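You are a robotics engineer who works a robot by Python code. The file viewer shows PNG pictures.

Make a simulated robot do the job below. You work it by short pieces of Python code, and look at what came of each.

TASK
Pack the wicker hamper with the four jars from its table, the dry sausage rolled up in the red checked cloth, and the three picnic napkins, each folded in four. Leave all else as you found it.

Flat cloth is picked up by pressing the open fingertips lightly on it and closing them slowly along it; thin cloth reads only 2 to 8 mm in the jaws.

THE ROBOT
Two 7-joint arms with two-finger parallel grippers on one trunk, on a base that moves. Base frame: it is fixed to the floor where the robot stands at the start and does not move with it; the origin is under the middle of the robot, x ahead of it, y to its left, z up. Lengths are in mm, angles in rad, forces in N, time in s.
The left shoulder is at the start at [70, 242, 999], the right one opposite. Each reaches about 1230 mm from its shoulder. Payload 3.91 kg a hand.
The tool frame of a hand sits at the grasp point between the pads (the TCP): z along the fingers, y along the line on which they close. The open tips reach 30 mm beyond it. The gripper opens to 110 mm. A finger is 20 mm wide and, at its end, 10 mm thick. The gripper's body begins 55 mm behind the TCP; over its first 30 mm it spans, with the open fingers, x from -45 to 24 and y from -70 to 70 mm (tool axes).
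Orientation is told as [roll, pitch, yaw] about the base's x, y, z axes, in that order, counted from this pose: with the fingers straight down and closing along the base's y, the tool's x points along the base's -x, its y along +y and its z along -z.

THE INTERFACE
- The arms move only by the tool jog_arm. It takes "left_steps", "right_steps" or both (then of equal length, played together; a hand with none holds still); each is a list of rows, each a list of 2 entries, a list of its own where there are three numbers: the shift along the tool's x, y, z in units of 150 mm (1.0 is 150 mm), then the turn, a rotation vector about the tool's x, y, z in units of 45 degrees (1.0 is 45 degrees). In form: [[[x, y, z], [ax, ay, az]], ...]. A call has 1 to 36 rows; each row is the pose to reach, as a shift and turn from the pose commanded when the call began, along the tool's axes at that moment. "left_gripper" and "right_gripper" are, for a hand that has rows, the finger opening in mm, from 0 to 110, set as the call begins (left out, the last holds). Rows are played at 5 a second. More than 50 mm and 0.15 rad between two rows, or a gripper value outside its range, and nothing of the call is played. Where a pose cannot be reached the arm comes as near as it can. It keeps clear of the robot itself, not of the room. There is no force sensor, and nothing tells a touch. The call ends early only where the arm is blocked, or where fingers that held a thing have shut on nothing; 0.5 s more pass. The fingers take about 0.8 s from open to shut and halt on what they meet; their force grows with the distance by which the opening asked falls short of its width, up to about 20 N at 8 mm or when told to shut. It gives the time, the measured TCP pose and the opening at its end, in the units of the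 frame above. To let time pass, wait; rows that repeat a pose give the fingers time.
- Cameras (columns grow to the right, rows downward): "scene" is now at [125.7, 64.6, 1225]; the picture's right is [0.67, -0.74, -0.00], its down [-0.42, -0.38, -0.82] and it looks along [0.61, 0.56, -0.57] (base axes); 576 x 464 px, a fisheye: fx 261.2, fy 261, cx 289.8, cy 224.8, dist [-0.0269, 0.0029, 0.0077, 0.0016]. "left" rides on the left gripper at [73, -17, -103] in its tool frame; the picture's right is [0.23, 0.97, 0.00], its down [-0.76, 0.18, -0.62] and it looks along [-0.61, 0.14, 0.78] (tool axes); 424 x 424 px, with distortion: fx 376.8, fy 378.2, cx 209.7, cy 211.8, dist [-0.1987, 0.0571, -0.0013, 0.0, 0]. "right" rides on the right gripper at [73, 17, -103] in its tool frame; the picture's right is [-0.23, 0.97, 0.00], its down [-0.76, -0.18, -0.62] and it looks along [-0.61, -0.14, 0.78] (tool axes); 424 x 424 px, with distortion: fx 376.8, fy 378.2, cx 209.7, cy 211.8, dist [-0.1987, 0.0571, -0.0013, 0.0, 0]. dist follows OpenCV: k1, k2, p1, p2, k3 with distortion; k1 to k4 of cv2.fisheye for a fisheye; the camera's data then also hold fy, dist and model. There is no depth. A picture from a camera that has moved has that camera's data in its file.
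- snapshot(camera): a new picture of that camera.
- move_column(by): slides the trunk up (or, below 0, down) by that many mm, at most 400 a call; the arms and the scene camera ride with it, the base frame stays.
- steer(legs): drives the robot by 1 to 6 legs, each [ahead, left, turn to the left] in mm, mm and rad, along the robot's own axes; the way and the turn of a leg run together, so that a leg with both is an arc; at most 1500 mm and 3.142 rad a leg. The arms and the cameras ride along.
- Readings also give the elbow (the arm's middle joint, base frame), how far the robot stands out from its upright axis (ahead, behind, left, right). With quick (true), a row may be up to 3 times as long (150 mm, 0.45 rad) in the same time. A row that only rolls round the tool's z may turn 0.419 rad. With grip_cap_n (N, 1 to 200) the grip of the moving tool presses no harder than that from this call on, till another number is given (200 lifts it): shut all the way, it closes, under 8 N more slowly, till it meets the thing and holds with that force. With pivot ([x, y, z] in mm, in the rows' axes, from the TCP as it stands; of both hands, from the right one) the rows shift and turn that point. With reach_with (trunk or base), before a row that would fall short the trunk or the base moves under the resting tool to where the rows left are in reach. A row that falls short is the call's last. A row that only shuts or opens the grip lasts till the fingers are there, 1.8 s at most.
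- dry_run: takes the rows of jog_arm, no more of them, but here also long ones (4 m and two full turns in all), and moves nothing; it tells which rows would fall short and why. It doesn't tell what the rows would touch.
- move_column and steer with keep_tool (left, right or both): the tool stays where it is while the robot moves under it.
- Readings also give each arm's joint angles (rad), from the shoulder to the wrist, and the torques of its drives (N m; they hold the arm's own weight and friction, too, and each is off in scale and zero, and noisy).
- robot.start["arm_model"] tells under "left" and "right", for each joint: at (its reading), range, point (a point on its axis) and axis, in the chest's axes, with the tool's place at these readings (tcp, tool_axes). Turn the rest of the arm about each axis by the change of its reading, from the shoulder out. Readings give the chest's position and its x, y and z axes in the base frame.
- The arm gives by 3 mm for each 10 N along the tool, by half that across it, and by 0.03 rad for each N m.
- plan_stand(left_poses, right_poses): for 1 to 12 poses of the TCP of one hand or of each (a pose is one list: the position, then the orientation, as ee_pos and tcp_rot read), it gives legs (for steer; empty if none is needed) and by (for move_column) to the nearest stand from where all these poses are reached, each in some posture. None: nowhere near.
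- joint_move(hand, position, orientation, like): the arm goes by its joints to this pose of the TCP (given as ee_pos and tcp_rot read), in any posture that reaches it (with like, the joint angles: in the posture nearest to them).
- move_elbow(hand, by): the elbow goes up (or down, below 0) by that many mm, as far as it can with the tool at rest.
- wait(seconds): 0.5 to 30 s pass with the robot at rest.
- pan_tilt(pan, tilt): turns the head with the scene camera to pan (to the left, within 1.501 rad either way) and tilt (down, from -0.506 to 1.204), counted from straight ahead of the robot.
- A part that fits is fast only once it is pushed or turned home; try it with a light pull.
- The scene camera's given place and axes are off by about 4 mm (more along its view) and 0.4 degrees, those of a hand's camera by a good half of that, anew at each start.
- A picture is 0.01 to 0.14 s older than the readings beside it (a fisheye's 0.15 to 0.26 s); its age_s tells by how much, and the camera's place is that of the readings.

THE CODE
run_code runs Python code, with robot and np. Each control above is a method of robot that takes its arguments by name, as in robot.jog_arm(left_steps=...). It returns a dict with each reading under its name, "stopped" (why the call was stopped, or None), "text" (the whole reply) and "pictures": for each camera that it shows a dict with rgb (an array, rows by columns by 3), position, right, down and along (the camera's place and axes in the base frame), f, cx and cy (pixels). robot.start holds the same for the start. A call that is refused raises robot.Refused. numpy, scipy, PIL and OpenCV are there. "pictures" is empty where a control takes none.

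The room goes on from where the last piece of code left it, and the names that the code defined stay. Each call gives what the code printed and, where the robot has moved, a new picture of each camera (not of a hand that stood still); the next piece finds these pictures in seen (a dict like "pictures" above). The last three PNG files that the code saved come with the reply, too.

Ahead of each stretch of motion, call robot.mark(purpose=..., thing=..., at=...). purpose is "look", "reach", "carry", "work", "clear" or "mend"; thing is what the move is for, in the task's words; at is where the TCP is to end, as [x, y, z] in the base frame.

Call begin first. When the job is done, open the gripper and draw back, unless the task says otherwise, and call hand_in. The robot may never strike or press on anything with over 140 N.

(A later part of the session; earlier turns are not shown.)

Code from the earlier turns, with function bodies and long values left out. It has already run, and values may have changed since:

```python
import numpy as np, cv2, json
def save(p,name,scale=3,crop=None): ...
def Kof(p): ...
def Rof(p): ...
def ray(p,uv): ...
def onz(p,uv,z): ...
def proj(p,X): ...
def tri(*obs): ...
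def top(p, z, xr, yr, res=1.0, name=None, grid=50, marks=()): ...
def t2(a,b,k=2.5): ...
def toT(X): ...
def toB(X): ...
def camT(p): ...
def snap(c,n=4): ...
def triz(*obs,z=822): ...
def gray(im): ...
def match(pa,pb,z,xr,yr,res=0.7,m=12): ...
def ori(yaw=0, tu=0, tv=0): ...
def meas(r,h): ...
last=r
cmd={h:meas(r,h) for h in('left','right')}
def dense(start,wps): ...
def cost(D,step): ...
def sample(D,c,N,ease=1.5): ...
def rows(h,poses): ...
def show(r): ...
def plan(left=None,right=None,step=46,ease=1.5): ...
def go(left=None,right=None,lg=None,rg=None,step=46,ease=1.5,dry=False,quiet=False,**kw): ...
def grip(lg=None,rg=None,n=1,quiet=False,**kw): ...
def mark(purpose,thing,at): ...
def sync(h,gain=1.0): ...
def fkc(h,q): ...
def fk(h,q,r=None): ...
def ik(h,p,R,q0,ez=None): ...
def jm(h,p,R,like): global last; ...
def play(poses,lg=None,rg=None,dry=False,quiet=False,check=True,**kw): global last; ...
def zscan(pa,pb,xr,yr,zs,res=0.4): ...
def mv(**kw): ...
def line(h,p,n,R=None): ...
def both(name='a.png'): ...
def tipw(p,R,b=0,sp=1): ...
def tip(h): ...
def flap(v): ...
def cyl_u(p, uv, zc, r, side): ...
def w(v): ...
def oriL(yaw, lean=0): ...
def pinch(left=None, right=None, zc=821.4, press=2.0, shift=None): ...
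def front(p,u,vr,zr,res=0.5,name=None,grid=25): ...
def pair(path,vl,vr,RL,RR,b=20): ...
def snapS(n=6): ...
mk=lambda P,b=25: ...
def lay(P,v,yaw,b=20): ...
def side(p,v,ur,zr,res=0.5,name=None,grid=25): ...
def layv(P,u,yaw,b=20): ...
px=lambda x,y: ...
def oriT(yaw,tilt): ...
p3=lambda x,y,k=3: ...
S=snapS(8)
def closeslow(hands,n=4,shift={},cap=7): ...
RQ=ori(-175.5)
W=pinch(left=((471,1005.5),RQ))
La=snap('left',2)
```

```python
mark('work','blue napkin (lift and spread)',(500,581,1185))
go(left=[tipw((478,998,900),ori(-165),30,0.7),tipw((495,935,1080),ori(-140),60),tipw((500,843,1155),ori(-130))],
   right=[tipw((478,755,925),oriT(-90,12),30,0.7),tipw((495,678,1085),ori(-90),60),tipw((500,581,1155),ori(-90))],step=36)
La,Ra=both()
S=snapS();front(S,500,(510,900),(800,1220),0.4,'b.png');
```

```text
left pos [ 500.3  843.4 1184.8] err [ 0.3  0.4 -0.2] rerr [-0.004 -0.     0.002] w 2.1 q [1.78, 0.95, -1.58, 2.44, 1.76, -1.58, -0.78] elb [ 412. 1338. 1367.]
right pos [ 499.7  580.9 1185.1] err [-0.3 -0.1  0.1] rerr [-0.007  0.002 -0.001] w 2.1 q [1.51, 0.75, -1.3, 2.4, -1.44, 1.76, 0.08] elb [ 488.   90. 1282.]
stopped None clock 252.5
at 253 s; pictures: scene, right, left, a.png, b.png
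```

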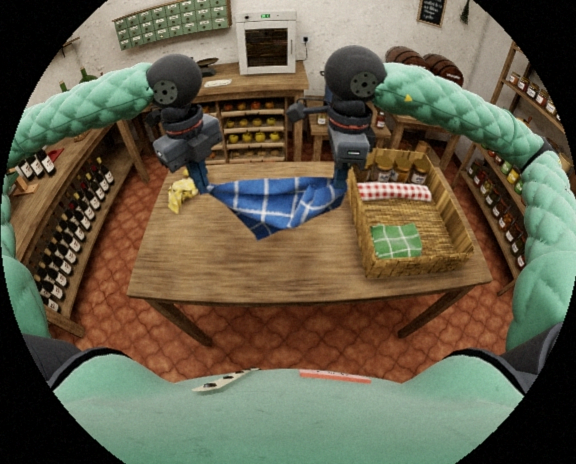

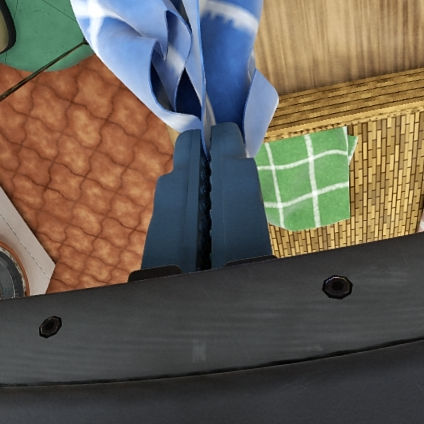

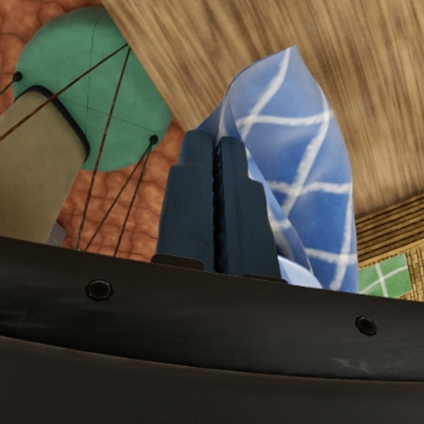

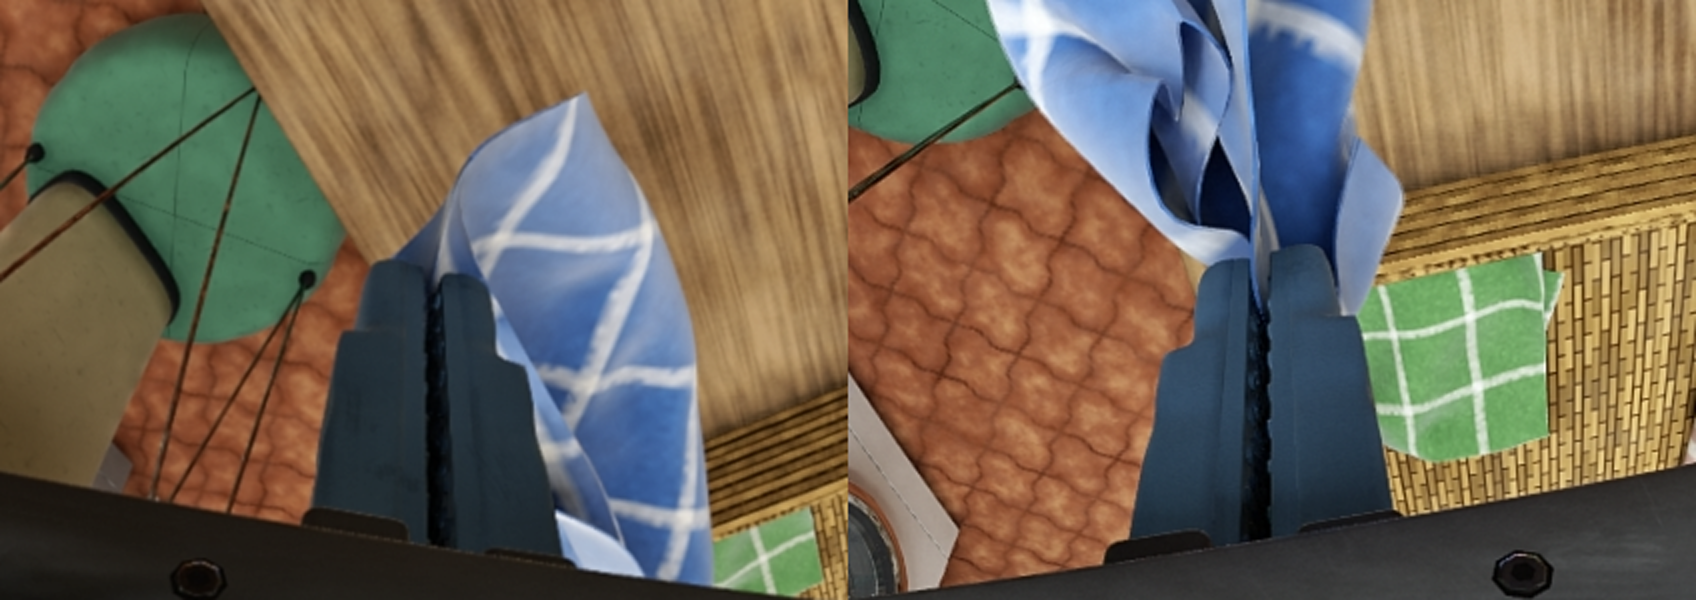

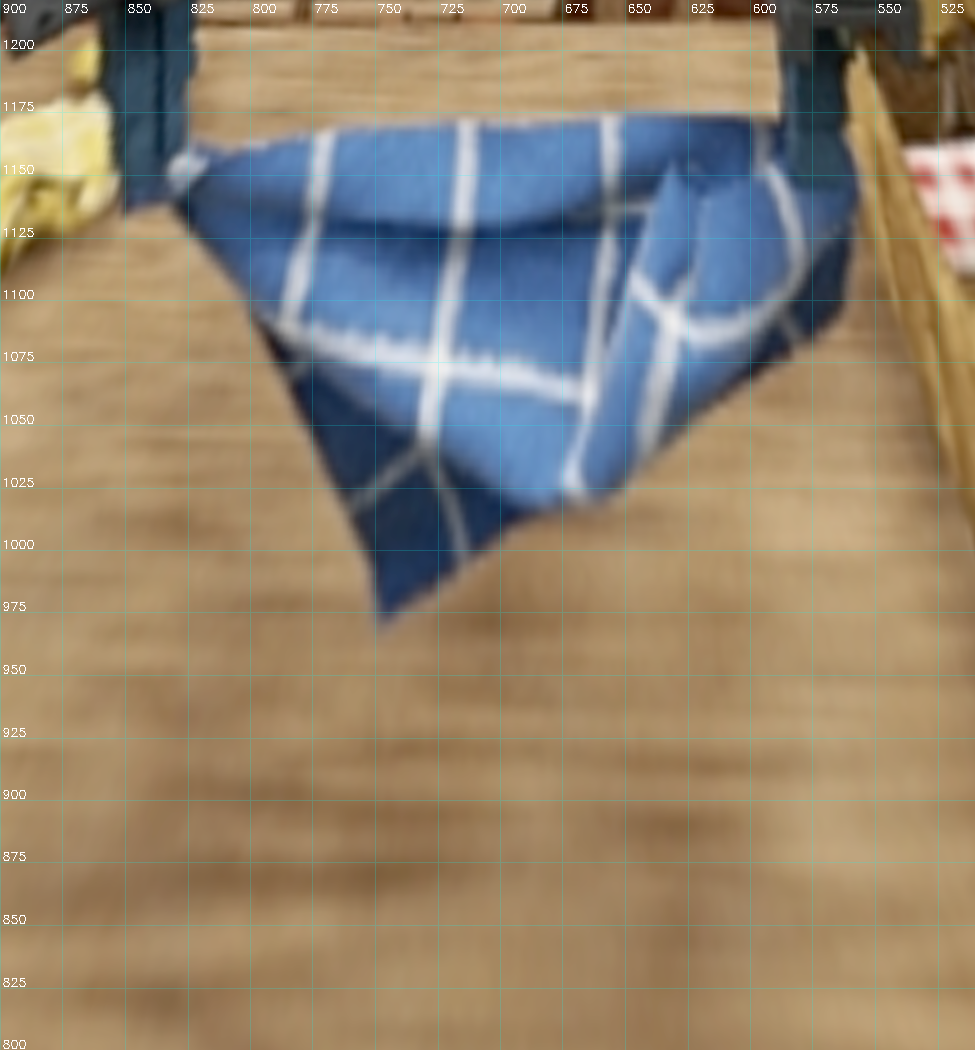

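```python
L,Rr=both('cur')
S=snapS(1)
save(S,'scene_cur',2)
print(tip('left'),tip('right'))
print(last['text'][:1500] if 'text' in last else last)
```

```text
Traceback (most recent call last):
  File "code85", line 1, in <module>
    L,Rr=both('cur')
         ~~~~^^^^^^^
  File "code33", line 6, in both
    Image.fromarray(cv2.resize(np.hstack([L['rgb'][:300],R['rgb'][:300]]),None,fx=2,fy=2,interpolation=cv2.INTER_CUBIC)).save(name); return L,R
    ~~~~~~~~~~~~~~~~~~~~~~~~~~~~~~~~~~~~~~~~~~~~~~~~~~~~~~~~~~~~~~~~~~~~~~~~~~~~~~~~~~~~~~~~~~~~~~~~~~~~~~~~~~~~~~~~~~~~~~~~~^^^^^^
ValueError: unknown file extension:
at 253 s; pictures: none, as the robot has not moved
```

```python
L,Rr=both('cur.png')
S=snapS(1)
save(S,'scene_cur.png',2)
print(tip('left'),tip('right'))
import inspect
```

```text
[ 500.  843. 1155.] [ 500.  581. 1155.]
at 253 s; pictures: cur.png, scene_cur.png
```

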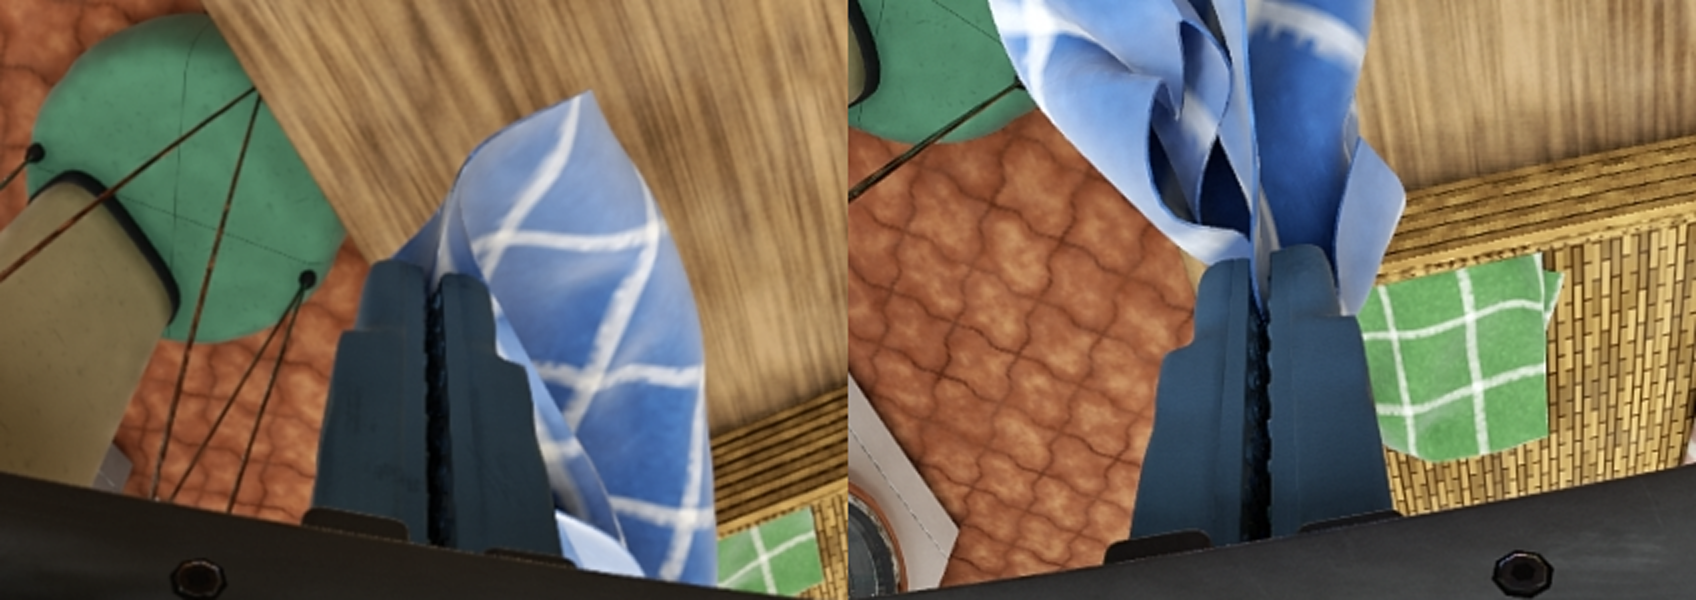

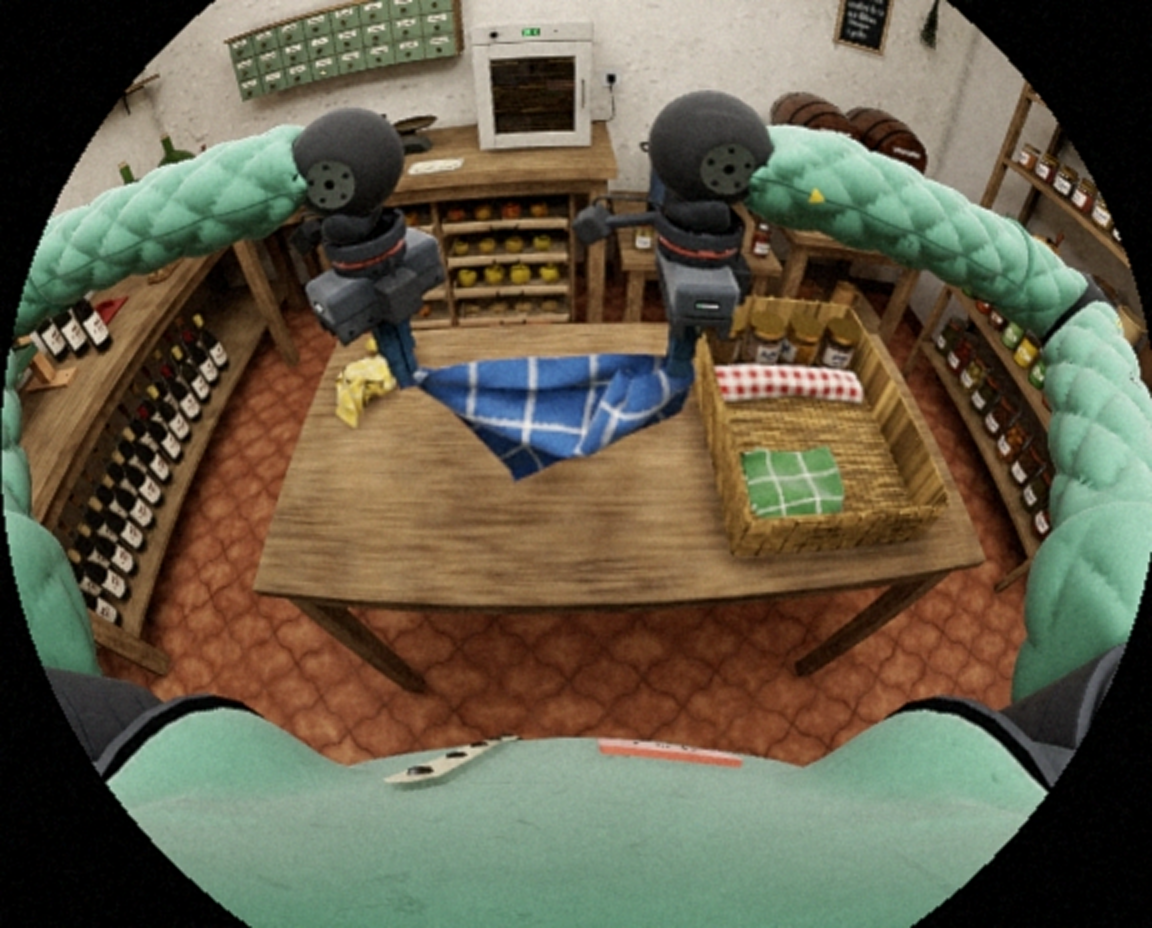

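```python
S=snapS(6)
front(S,500,(520,900),(920,1220),0.35,'front.png')
Rr=snap('right',4)
save(Rr,'r.png',4,(50,0,330,240))
print(Rr['position'])
```

```text
[ 517.47760642  653.09379637 1287.6       ]
at 253 s; pictures: front.png, r.png
```

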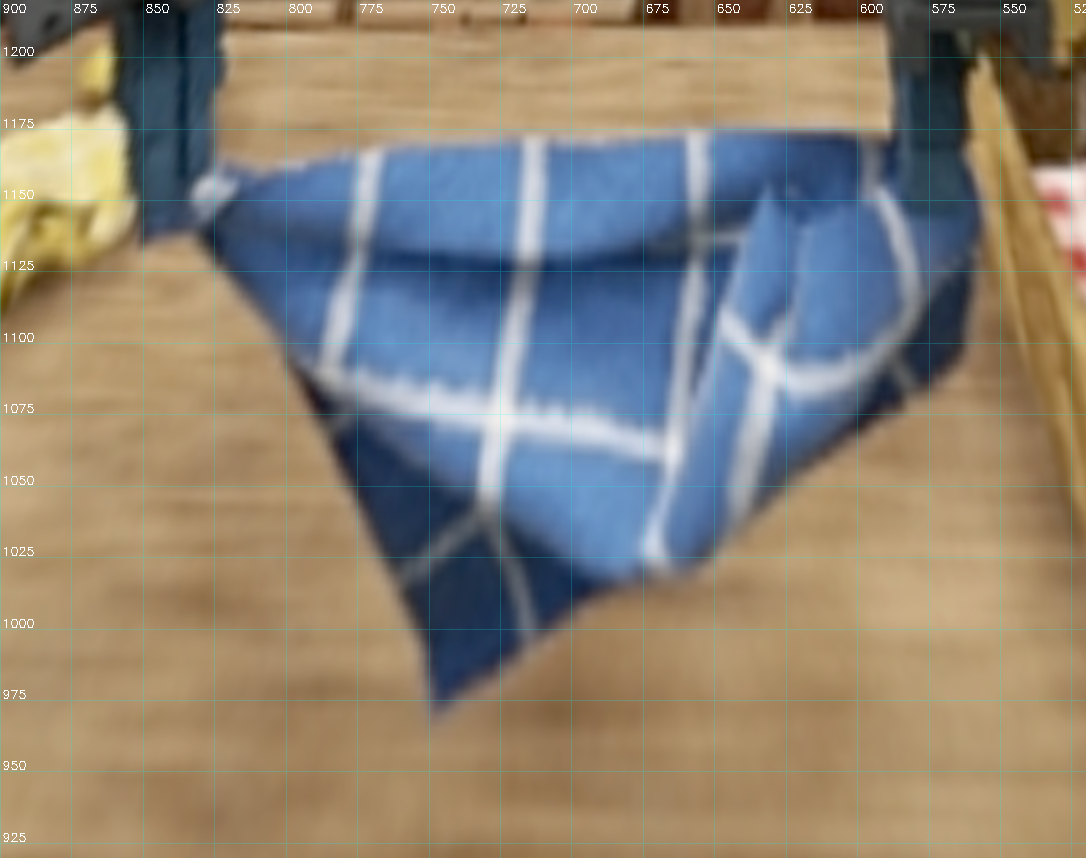

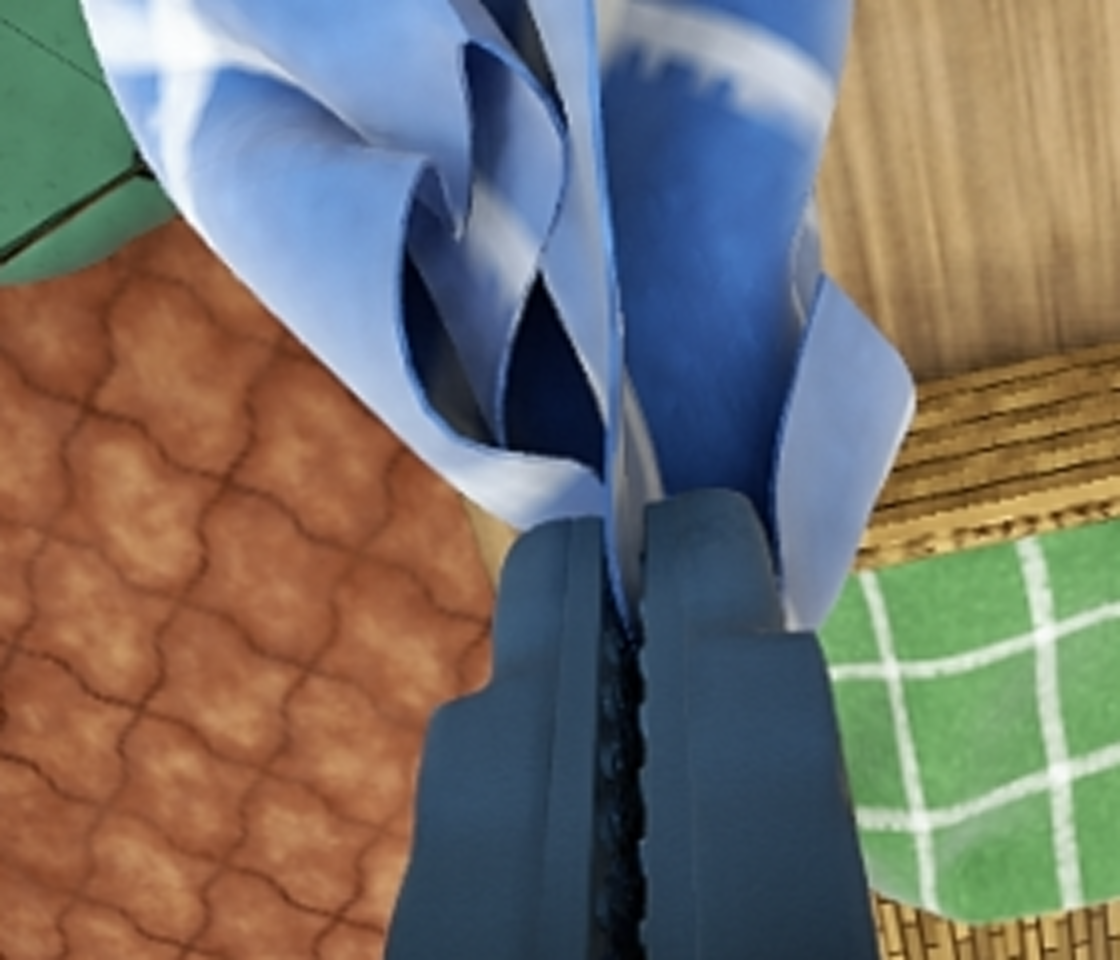

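```python
L=snap('left',2)
sp=proj(S,np.array([[500,748,970.]]))[0]; print(sp)
print(tri([(L,(295,46)),(S,tuple(sp))]) if False else '')
```

```text
[257.22334753 240.13853054]
at 253 s; pictures: none, as the robot has not moved
```

```python
print(tri((L,(295,45.5)),(S,tuple(sp))))
print(S['position'])
```

```text
(array([574.9, 766.8, 857.1]), [3.8, 3.8])
[ 137.37612446  673.42487982 1495.1       ]
at 253 s; pictures: none, as the robot has not moved
```

```python
mark('mend','blue napkin',(890,581,895))
P=[(497,1112),(600,1085),(760,985),(890,868)]
W=pair(P,843,581,ori(-130),ori(-90),b=35)
go(**W,step=40)
S=snapS(3)
top(S,825,(450,1000),(450,1000),0.6,'top.png')
L,Rr=both('cur.png')
```

```text
left pos [890.1 843.6 896.4] err [ 0.1  0.6 -1.6] rerr [-0.004 -0.     0.001] w 2.1 q [1.44, 0.59, -1.75, 1.44, 1.49, -1.29, -1.4] elb [ 540. 1188. 1231.]
right pos [890.8 580.7 897.2] err [ 0.8 -0.3 -0.8] rerr [-0.005  0.002 -0.001] w 2.1 q [1.28, 0.49, -1.49, 1.4, -1.83, 1.47, -0.66] elb [ 545.  213. 1158.]
stopped None clock 256.8
at 257 s; pictures: scene, right, left, top.png, cur.png
```

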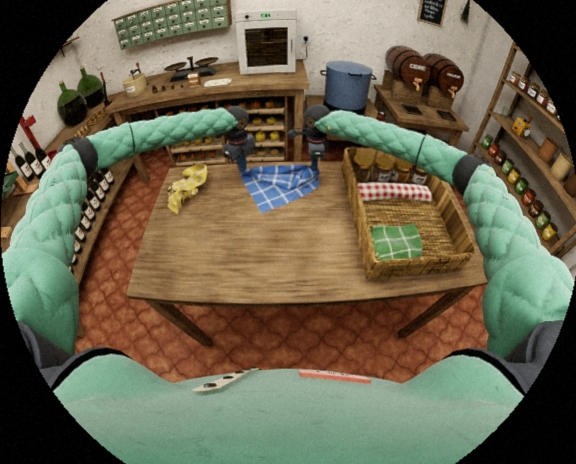

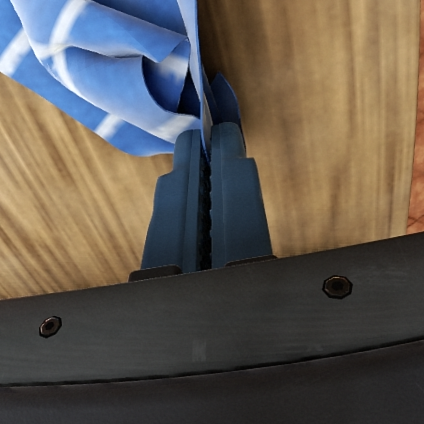

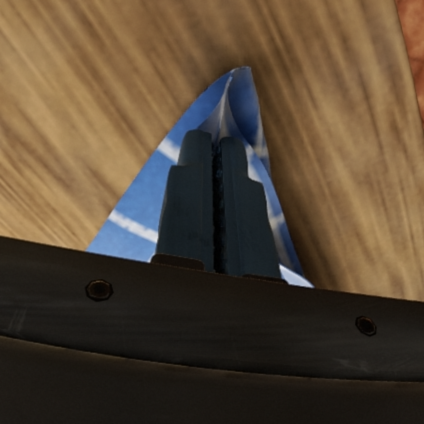

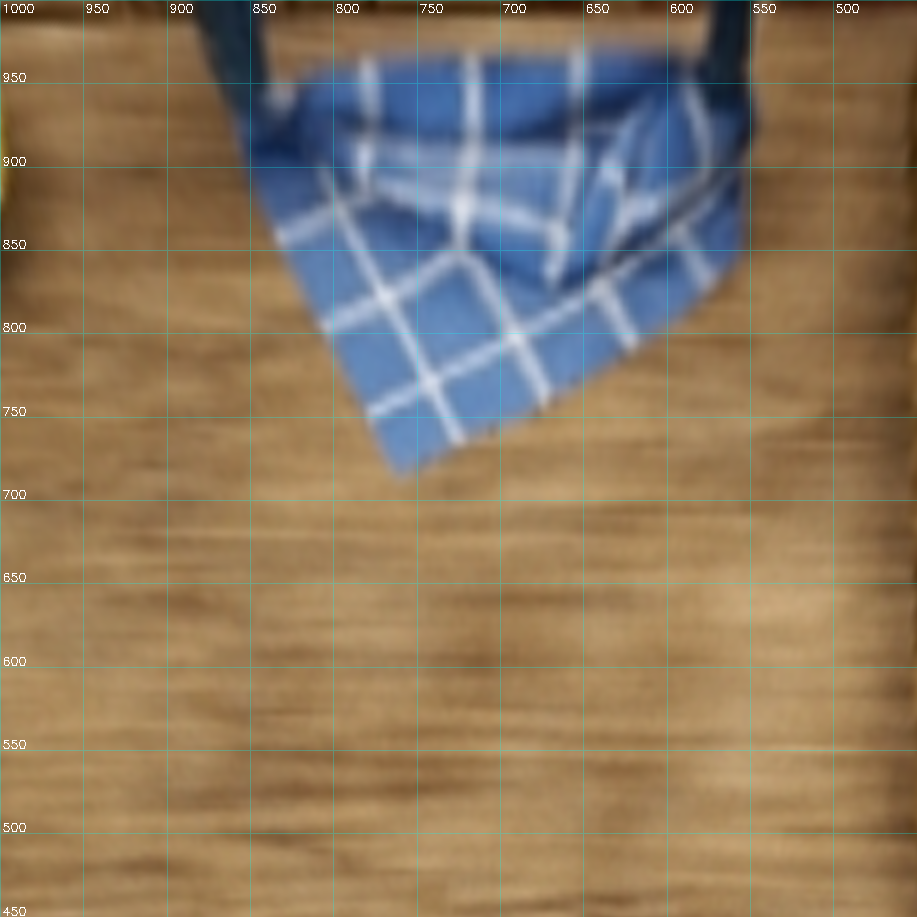

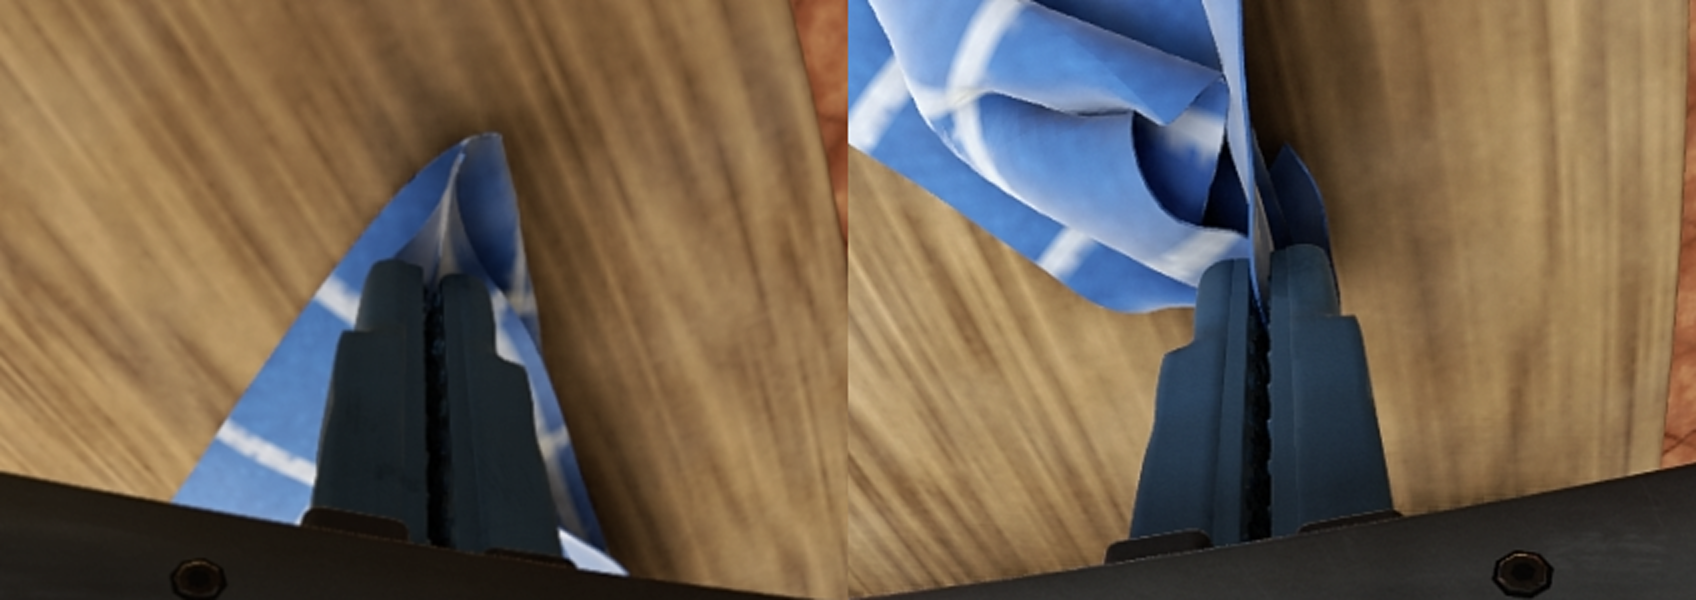

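```python
print([ (j['range']) for j in robot.start['arm_model']['right']['joints']] if 'joints' in robot.start['arm_model']['right'] else robot.start['arm_model']['right'])
go(left=[tipw((860,843,1155),ori(-45))],right=[tipw((860,581,1155),ori(46))],dry=True)
go(right=[tipw((740,752,870),ori(-16))],dry=True)
```

```text
{'at': [1.92073, 0.47909, -1.5427, 1.72159, -1.23796, 1.70431, -1.87187], 'range': [[-1.15192, 2.96706], [-0.40143, 2.56563], [-2.56563, 2.56563], [0.03491, 2.51327], [-2.86234, 2.86234], [-2.00713, 2.00713], [-3.00197, 3.00197]], 'point': [[62.3, -159.4, 0.7], [62.3, -246.0, 0.3], [197.2, -321.0, 50.5], [527.5, -463.0, 174.5], [607.0, -323.9, 209.7], [706.2, -2.9, 257.9], [706.9, -2.6, 202.9]], 'axis': [[0.0, -1.0, -0.0035], [0.35, 0.0033, -0.9367], [0.8313, -0.462, 0.309], [-0.362, -0.0282, 0.9317], [0.2921, 0.9458, 0.1422], [-0.9549, 0.2966, -0.0114], [0.0136, 0.0054, -0.9999]], 'slides': [False, False, False, False, False, False, False], 'tcp': [708.8, -1.8, 67.9], 'tool_axes': [[-0.9999, 0.0002, -0.0136], [0.0001, 1.0, 0.0054], [0.0136, 0.0054, -0.9999]]}
19 every row is in reach
11 every row is in reach
at 257 s; pictures: scene
```

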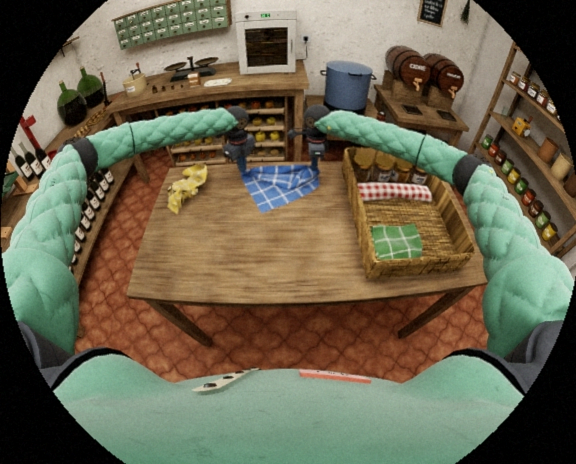

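```python
mark('mend','blue napkin',(740,752,895))
grip(rg=36,quiet=True)
go(right=[tipw((890,581,945),ori(-100),30),tipw((800,660,935),ori(-160),40),tipw((740,752,868),ori(-196))],
   left=[tipw((890,843,872),ori(-130),10,0.3),tipw((920,875,885),ori(-130),0,0.3)])
Rr=snap('right',2)
top(Rr,822,(660,830),(660,850),0.25,'top.png',grid=25,marks=[(740,752)])
S=snapS(2)
top(S,825,(600,1000),(500,1000),0.6,'top2.png')
```

```text
left pos [920.2 875.8 913.3] err [ 0.2  0.8 -1.7] rerr [-0.004 -0.     0.001] w 2.1 q [1.45, 0.59, -1.73, 1.36, 1.51, -1.32, -1.48] elb [ 538. 1191. 1236.]
right pos [740.1 751.4 897.7] err [ 0.1 -0.6 -0.3] rerr [-0.001 -0.002 -0.003] w 36.1 q [1.14, 0.35, -1.4, 1.67, -1.98, 1.61, 1.55] elb [ 546.  283. 1087.]
stopped None clock 261.7
at 262 s; pictures: scene, right, left, top.png, top2.png
```

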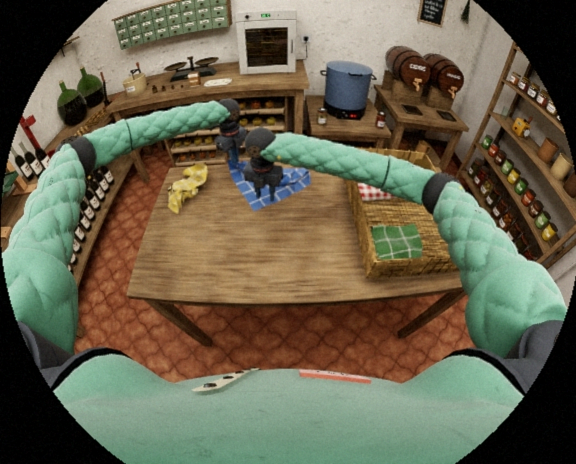

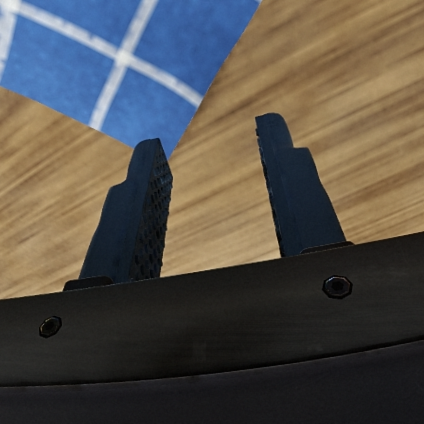

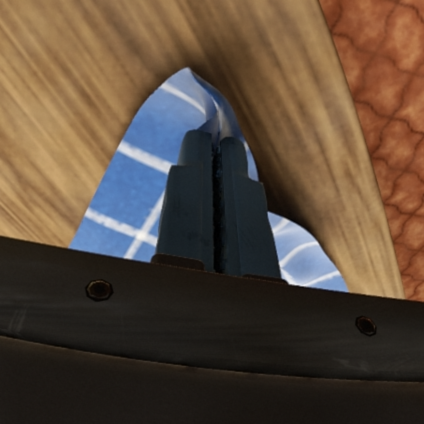

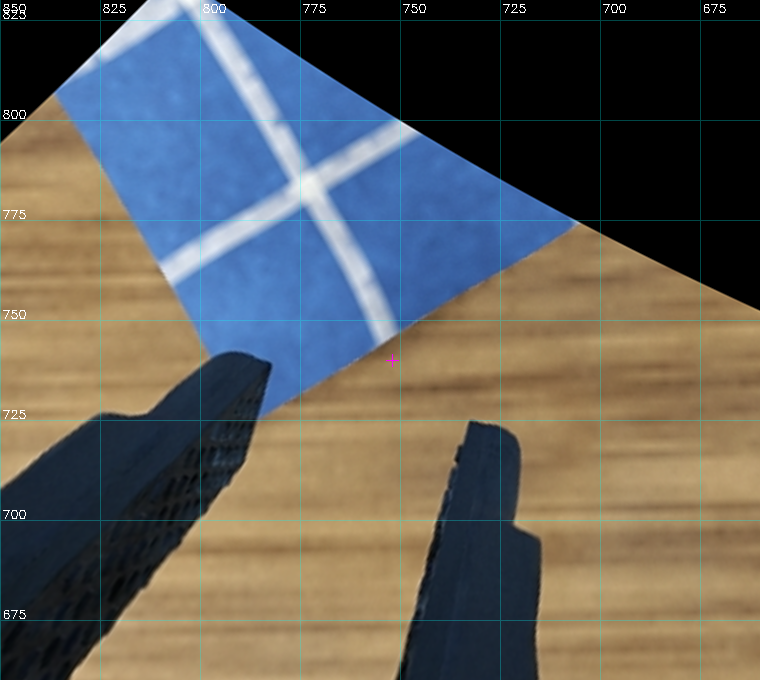

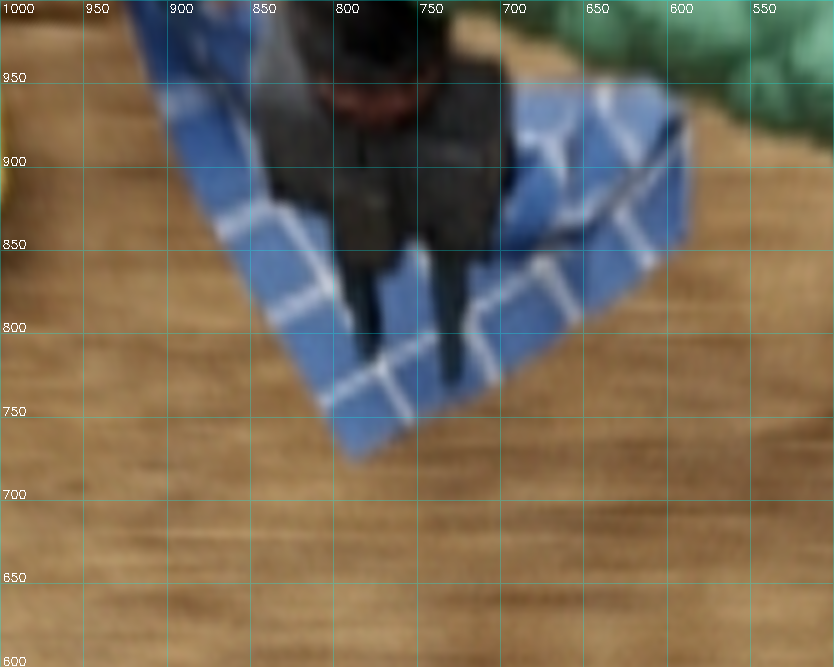

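```python
mark('reach','blue napkin',(750,781,850))
go(**pinch(right=((750,781),ori(-194))),quiet=True)
closeslow(['right'])
Rr=snap('right',2); save(Rr,'r.png',3,(60,0,360,260))
```

```text
left pos [920.3 876.1 913.5] err [ 0.3  1.1 -1.5] rerr [-0.004 -0.     0.001] w 2.1 q [1.45, 0.59, -1.73, 1.36, 1.51, -1.32, -1.48] elb [ 538. 1190. 1236.]
right pos [750.4 780.9 851. ] err [ 0.4 -0.1  1.6] rerr [-0.002  0.     0.002] w 2.1 q [1.11, 0.28, -1.44, 1.56, -2.02, 1.56, 1.49] elb [ 548.  317. 1069.]
stopped None clock 266.7
at 267 s; pictures: scene, right, r.png
```

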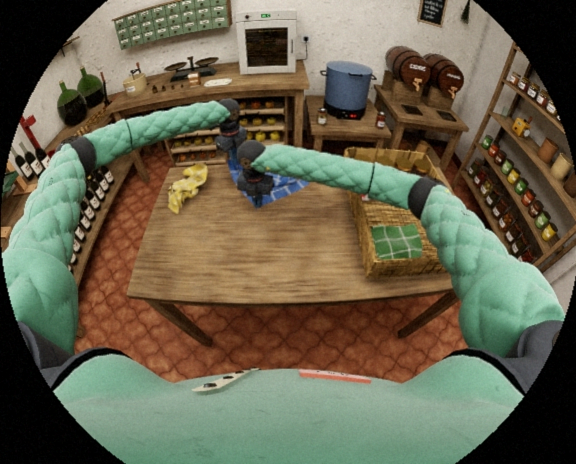

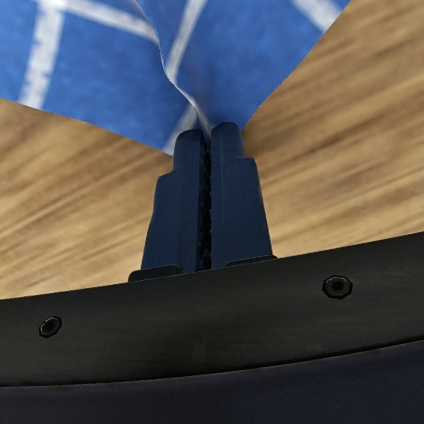

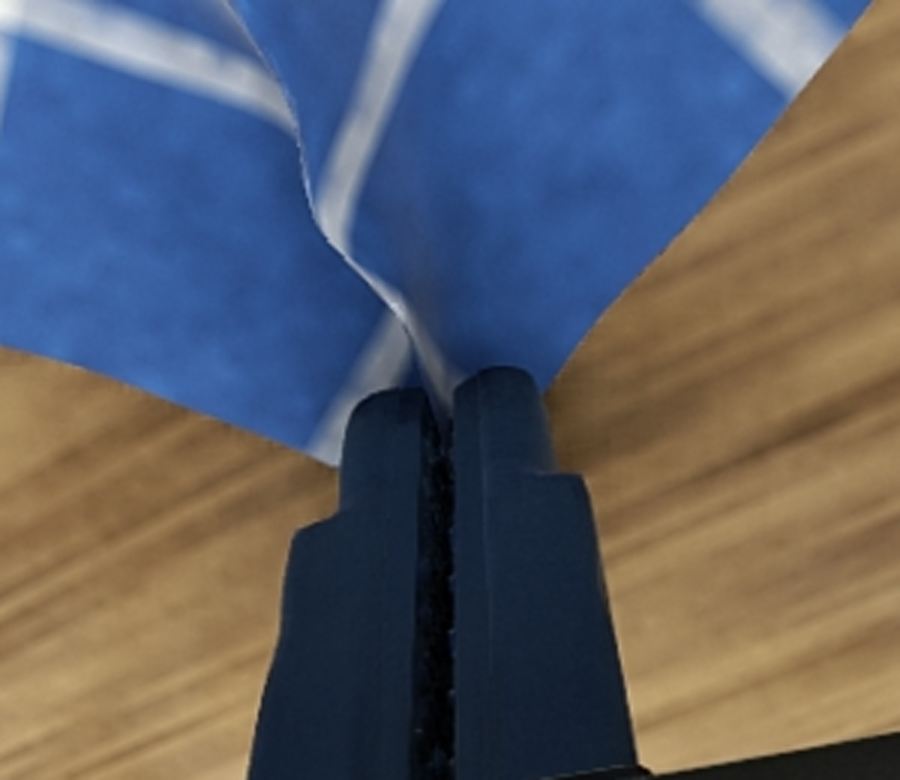

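```python
mark('work','blue napkin',(600,587,1185))
go(left=[tipw((905,868,930),ori(-125),30),tipw((780,850,1110),ori(-75),60),tipw((600,837,1155),ori(-45))],
   right=[tipw((752,770,880),ori(-190),30),tipw((720,630,1100),ori(-155),60),tipw((600,587,1155),ori(-135))],step=42)
S=snapS(4)
front(S,600,(520,900),(800,1220),0.45,'front.png')
L,Rr=both('cur.png')
```

```text
left pos [ 599.5  835.  1185.1] err [-0.5 -2.   0.1] rerr [-0.013 -0.     0.009] w 2.1 q [1.78, 0.88, -1.63, 2.23, 1.73, -1.56, 0.56] elb [ 437. 1314. 1374.]
right pos [ 597.9  589.  1185.8] err [-2.1  2.   0.8] rerr [0.01  0.    0.004] w 2.1 q [1.52, 0.72, -1.34, 2.19, -1.49, 1.74, 0.68] elb [ 499.  103. 1288.]
stopped None clock 270.2
at 272 s; pictures: scene, right, left, front.png, cur.png
```

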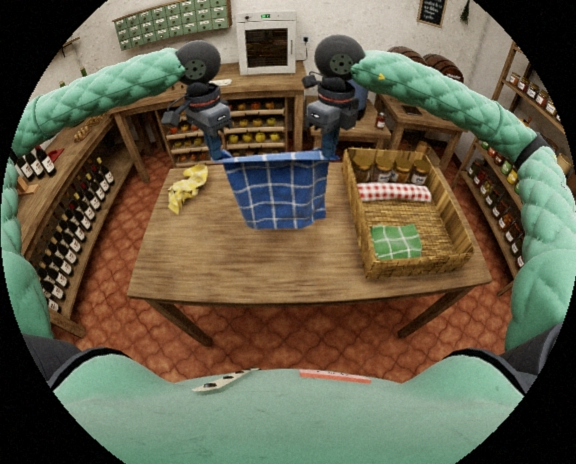

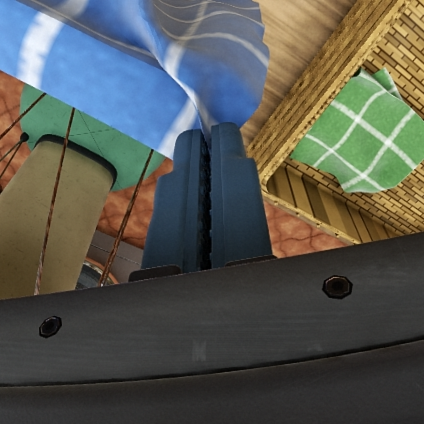

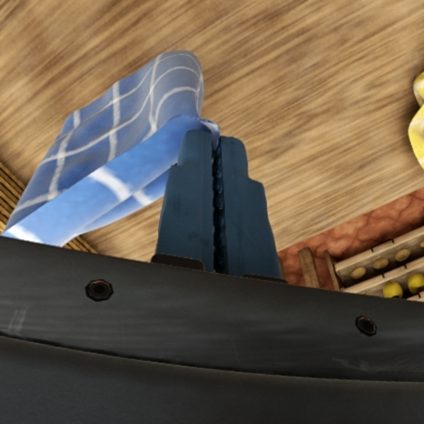

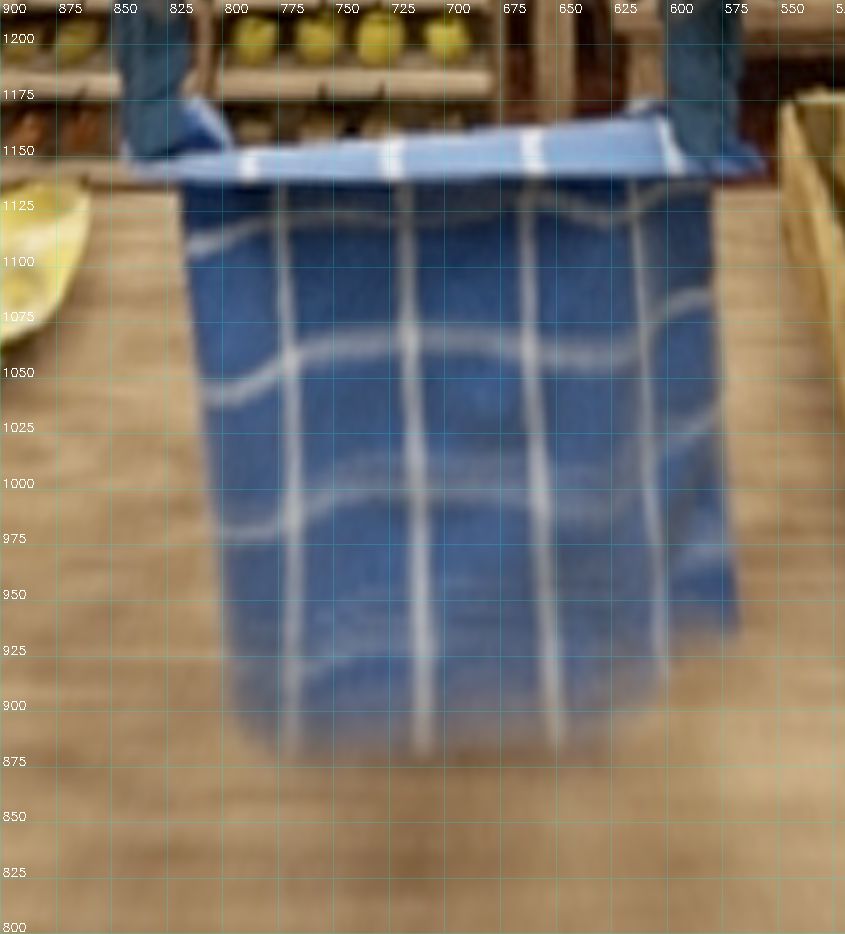

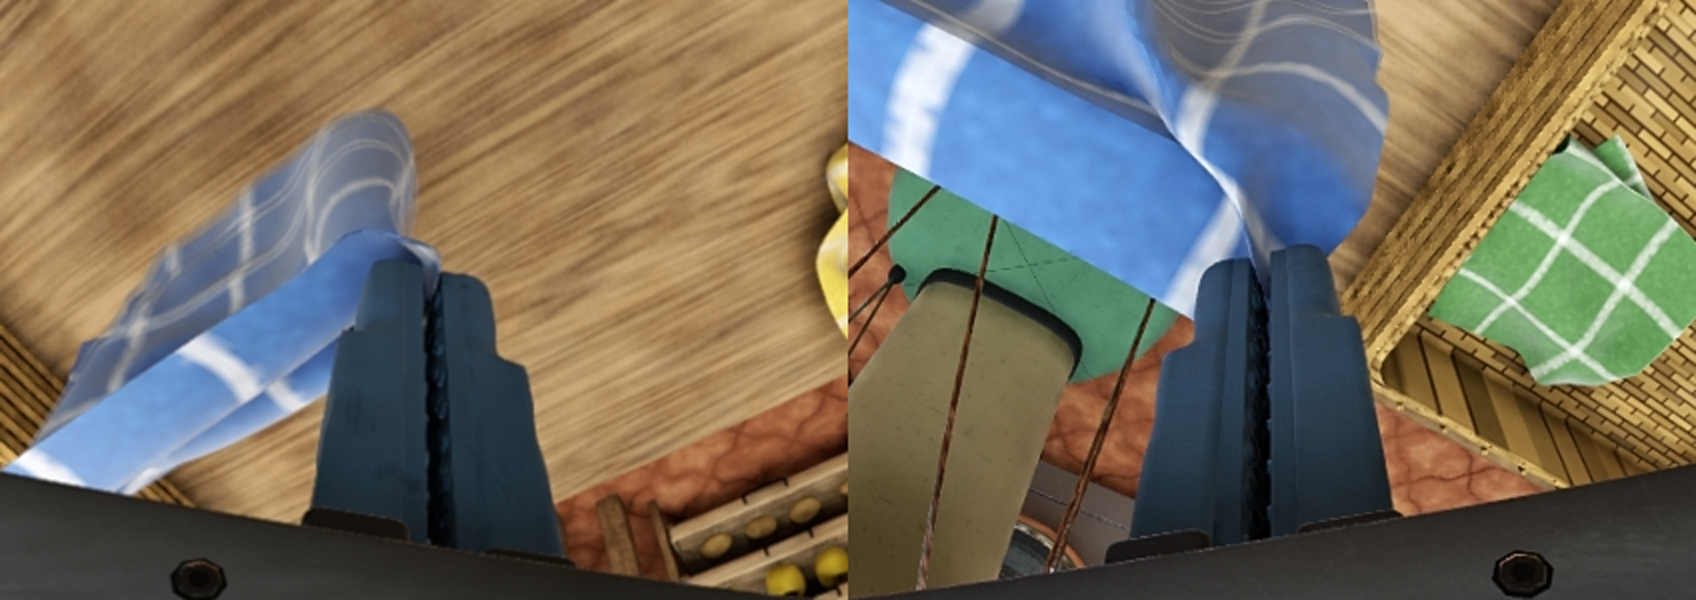

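```python
import time
time.sleep(2.5)
S=snapS(4)
front(S,600,(520,900),(800,1220),0.45,'front.png')
L,Rr=both('cur.png')
save(L,'l.png',4,(0,20,280,280))
```

```text
at 275 s; pictures: front.png, cur.png, l.png
```

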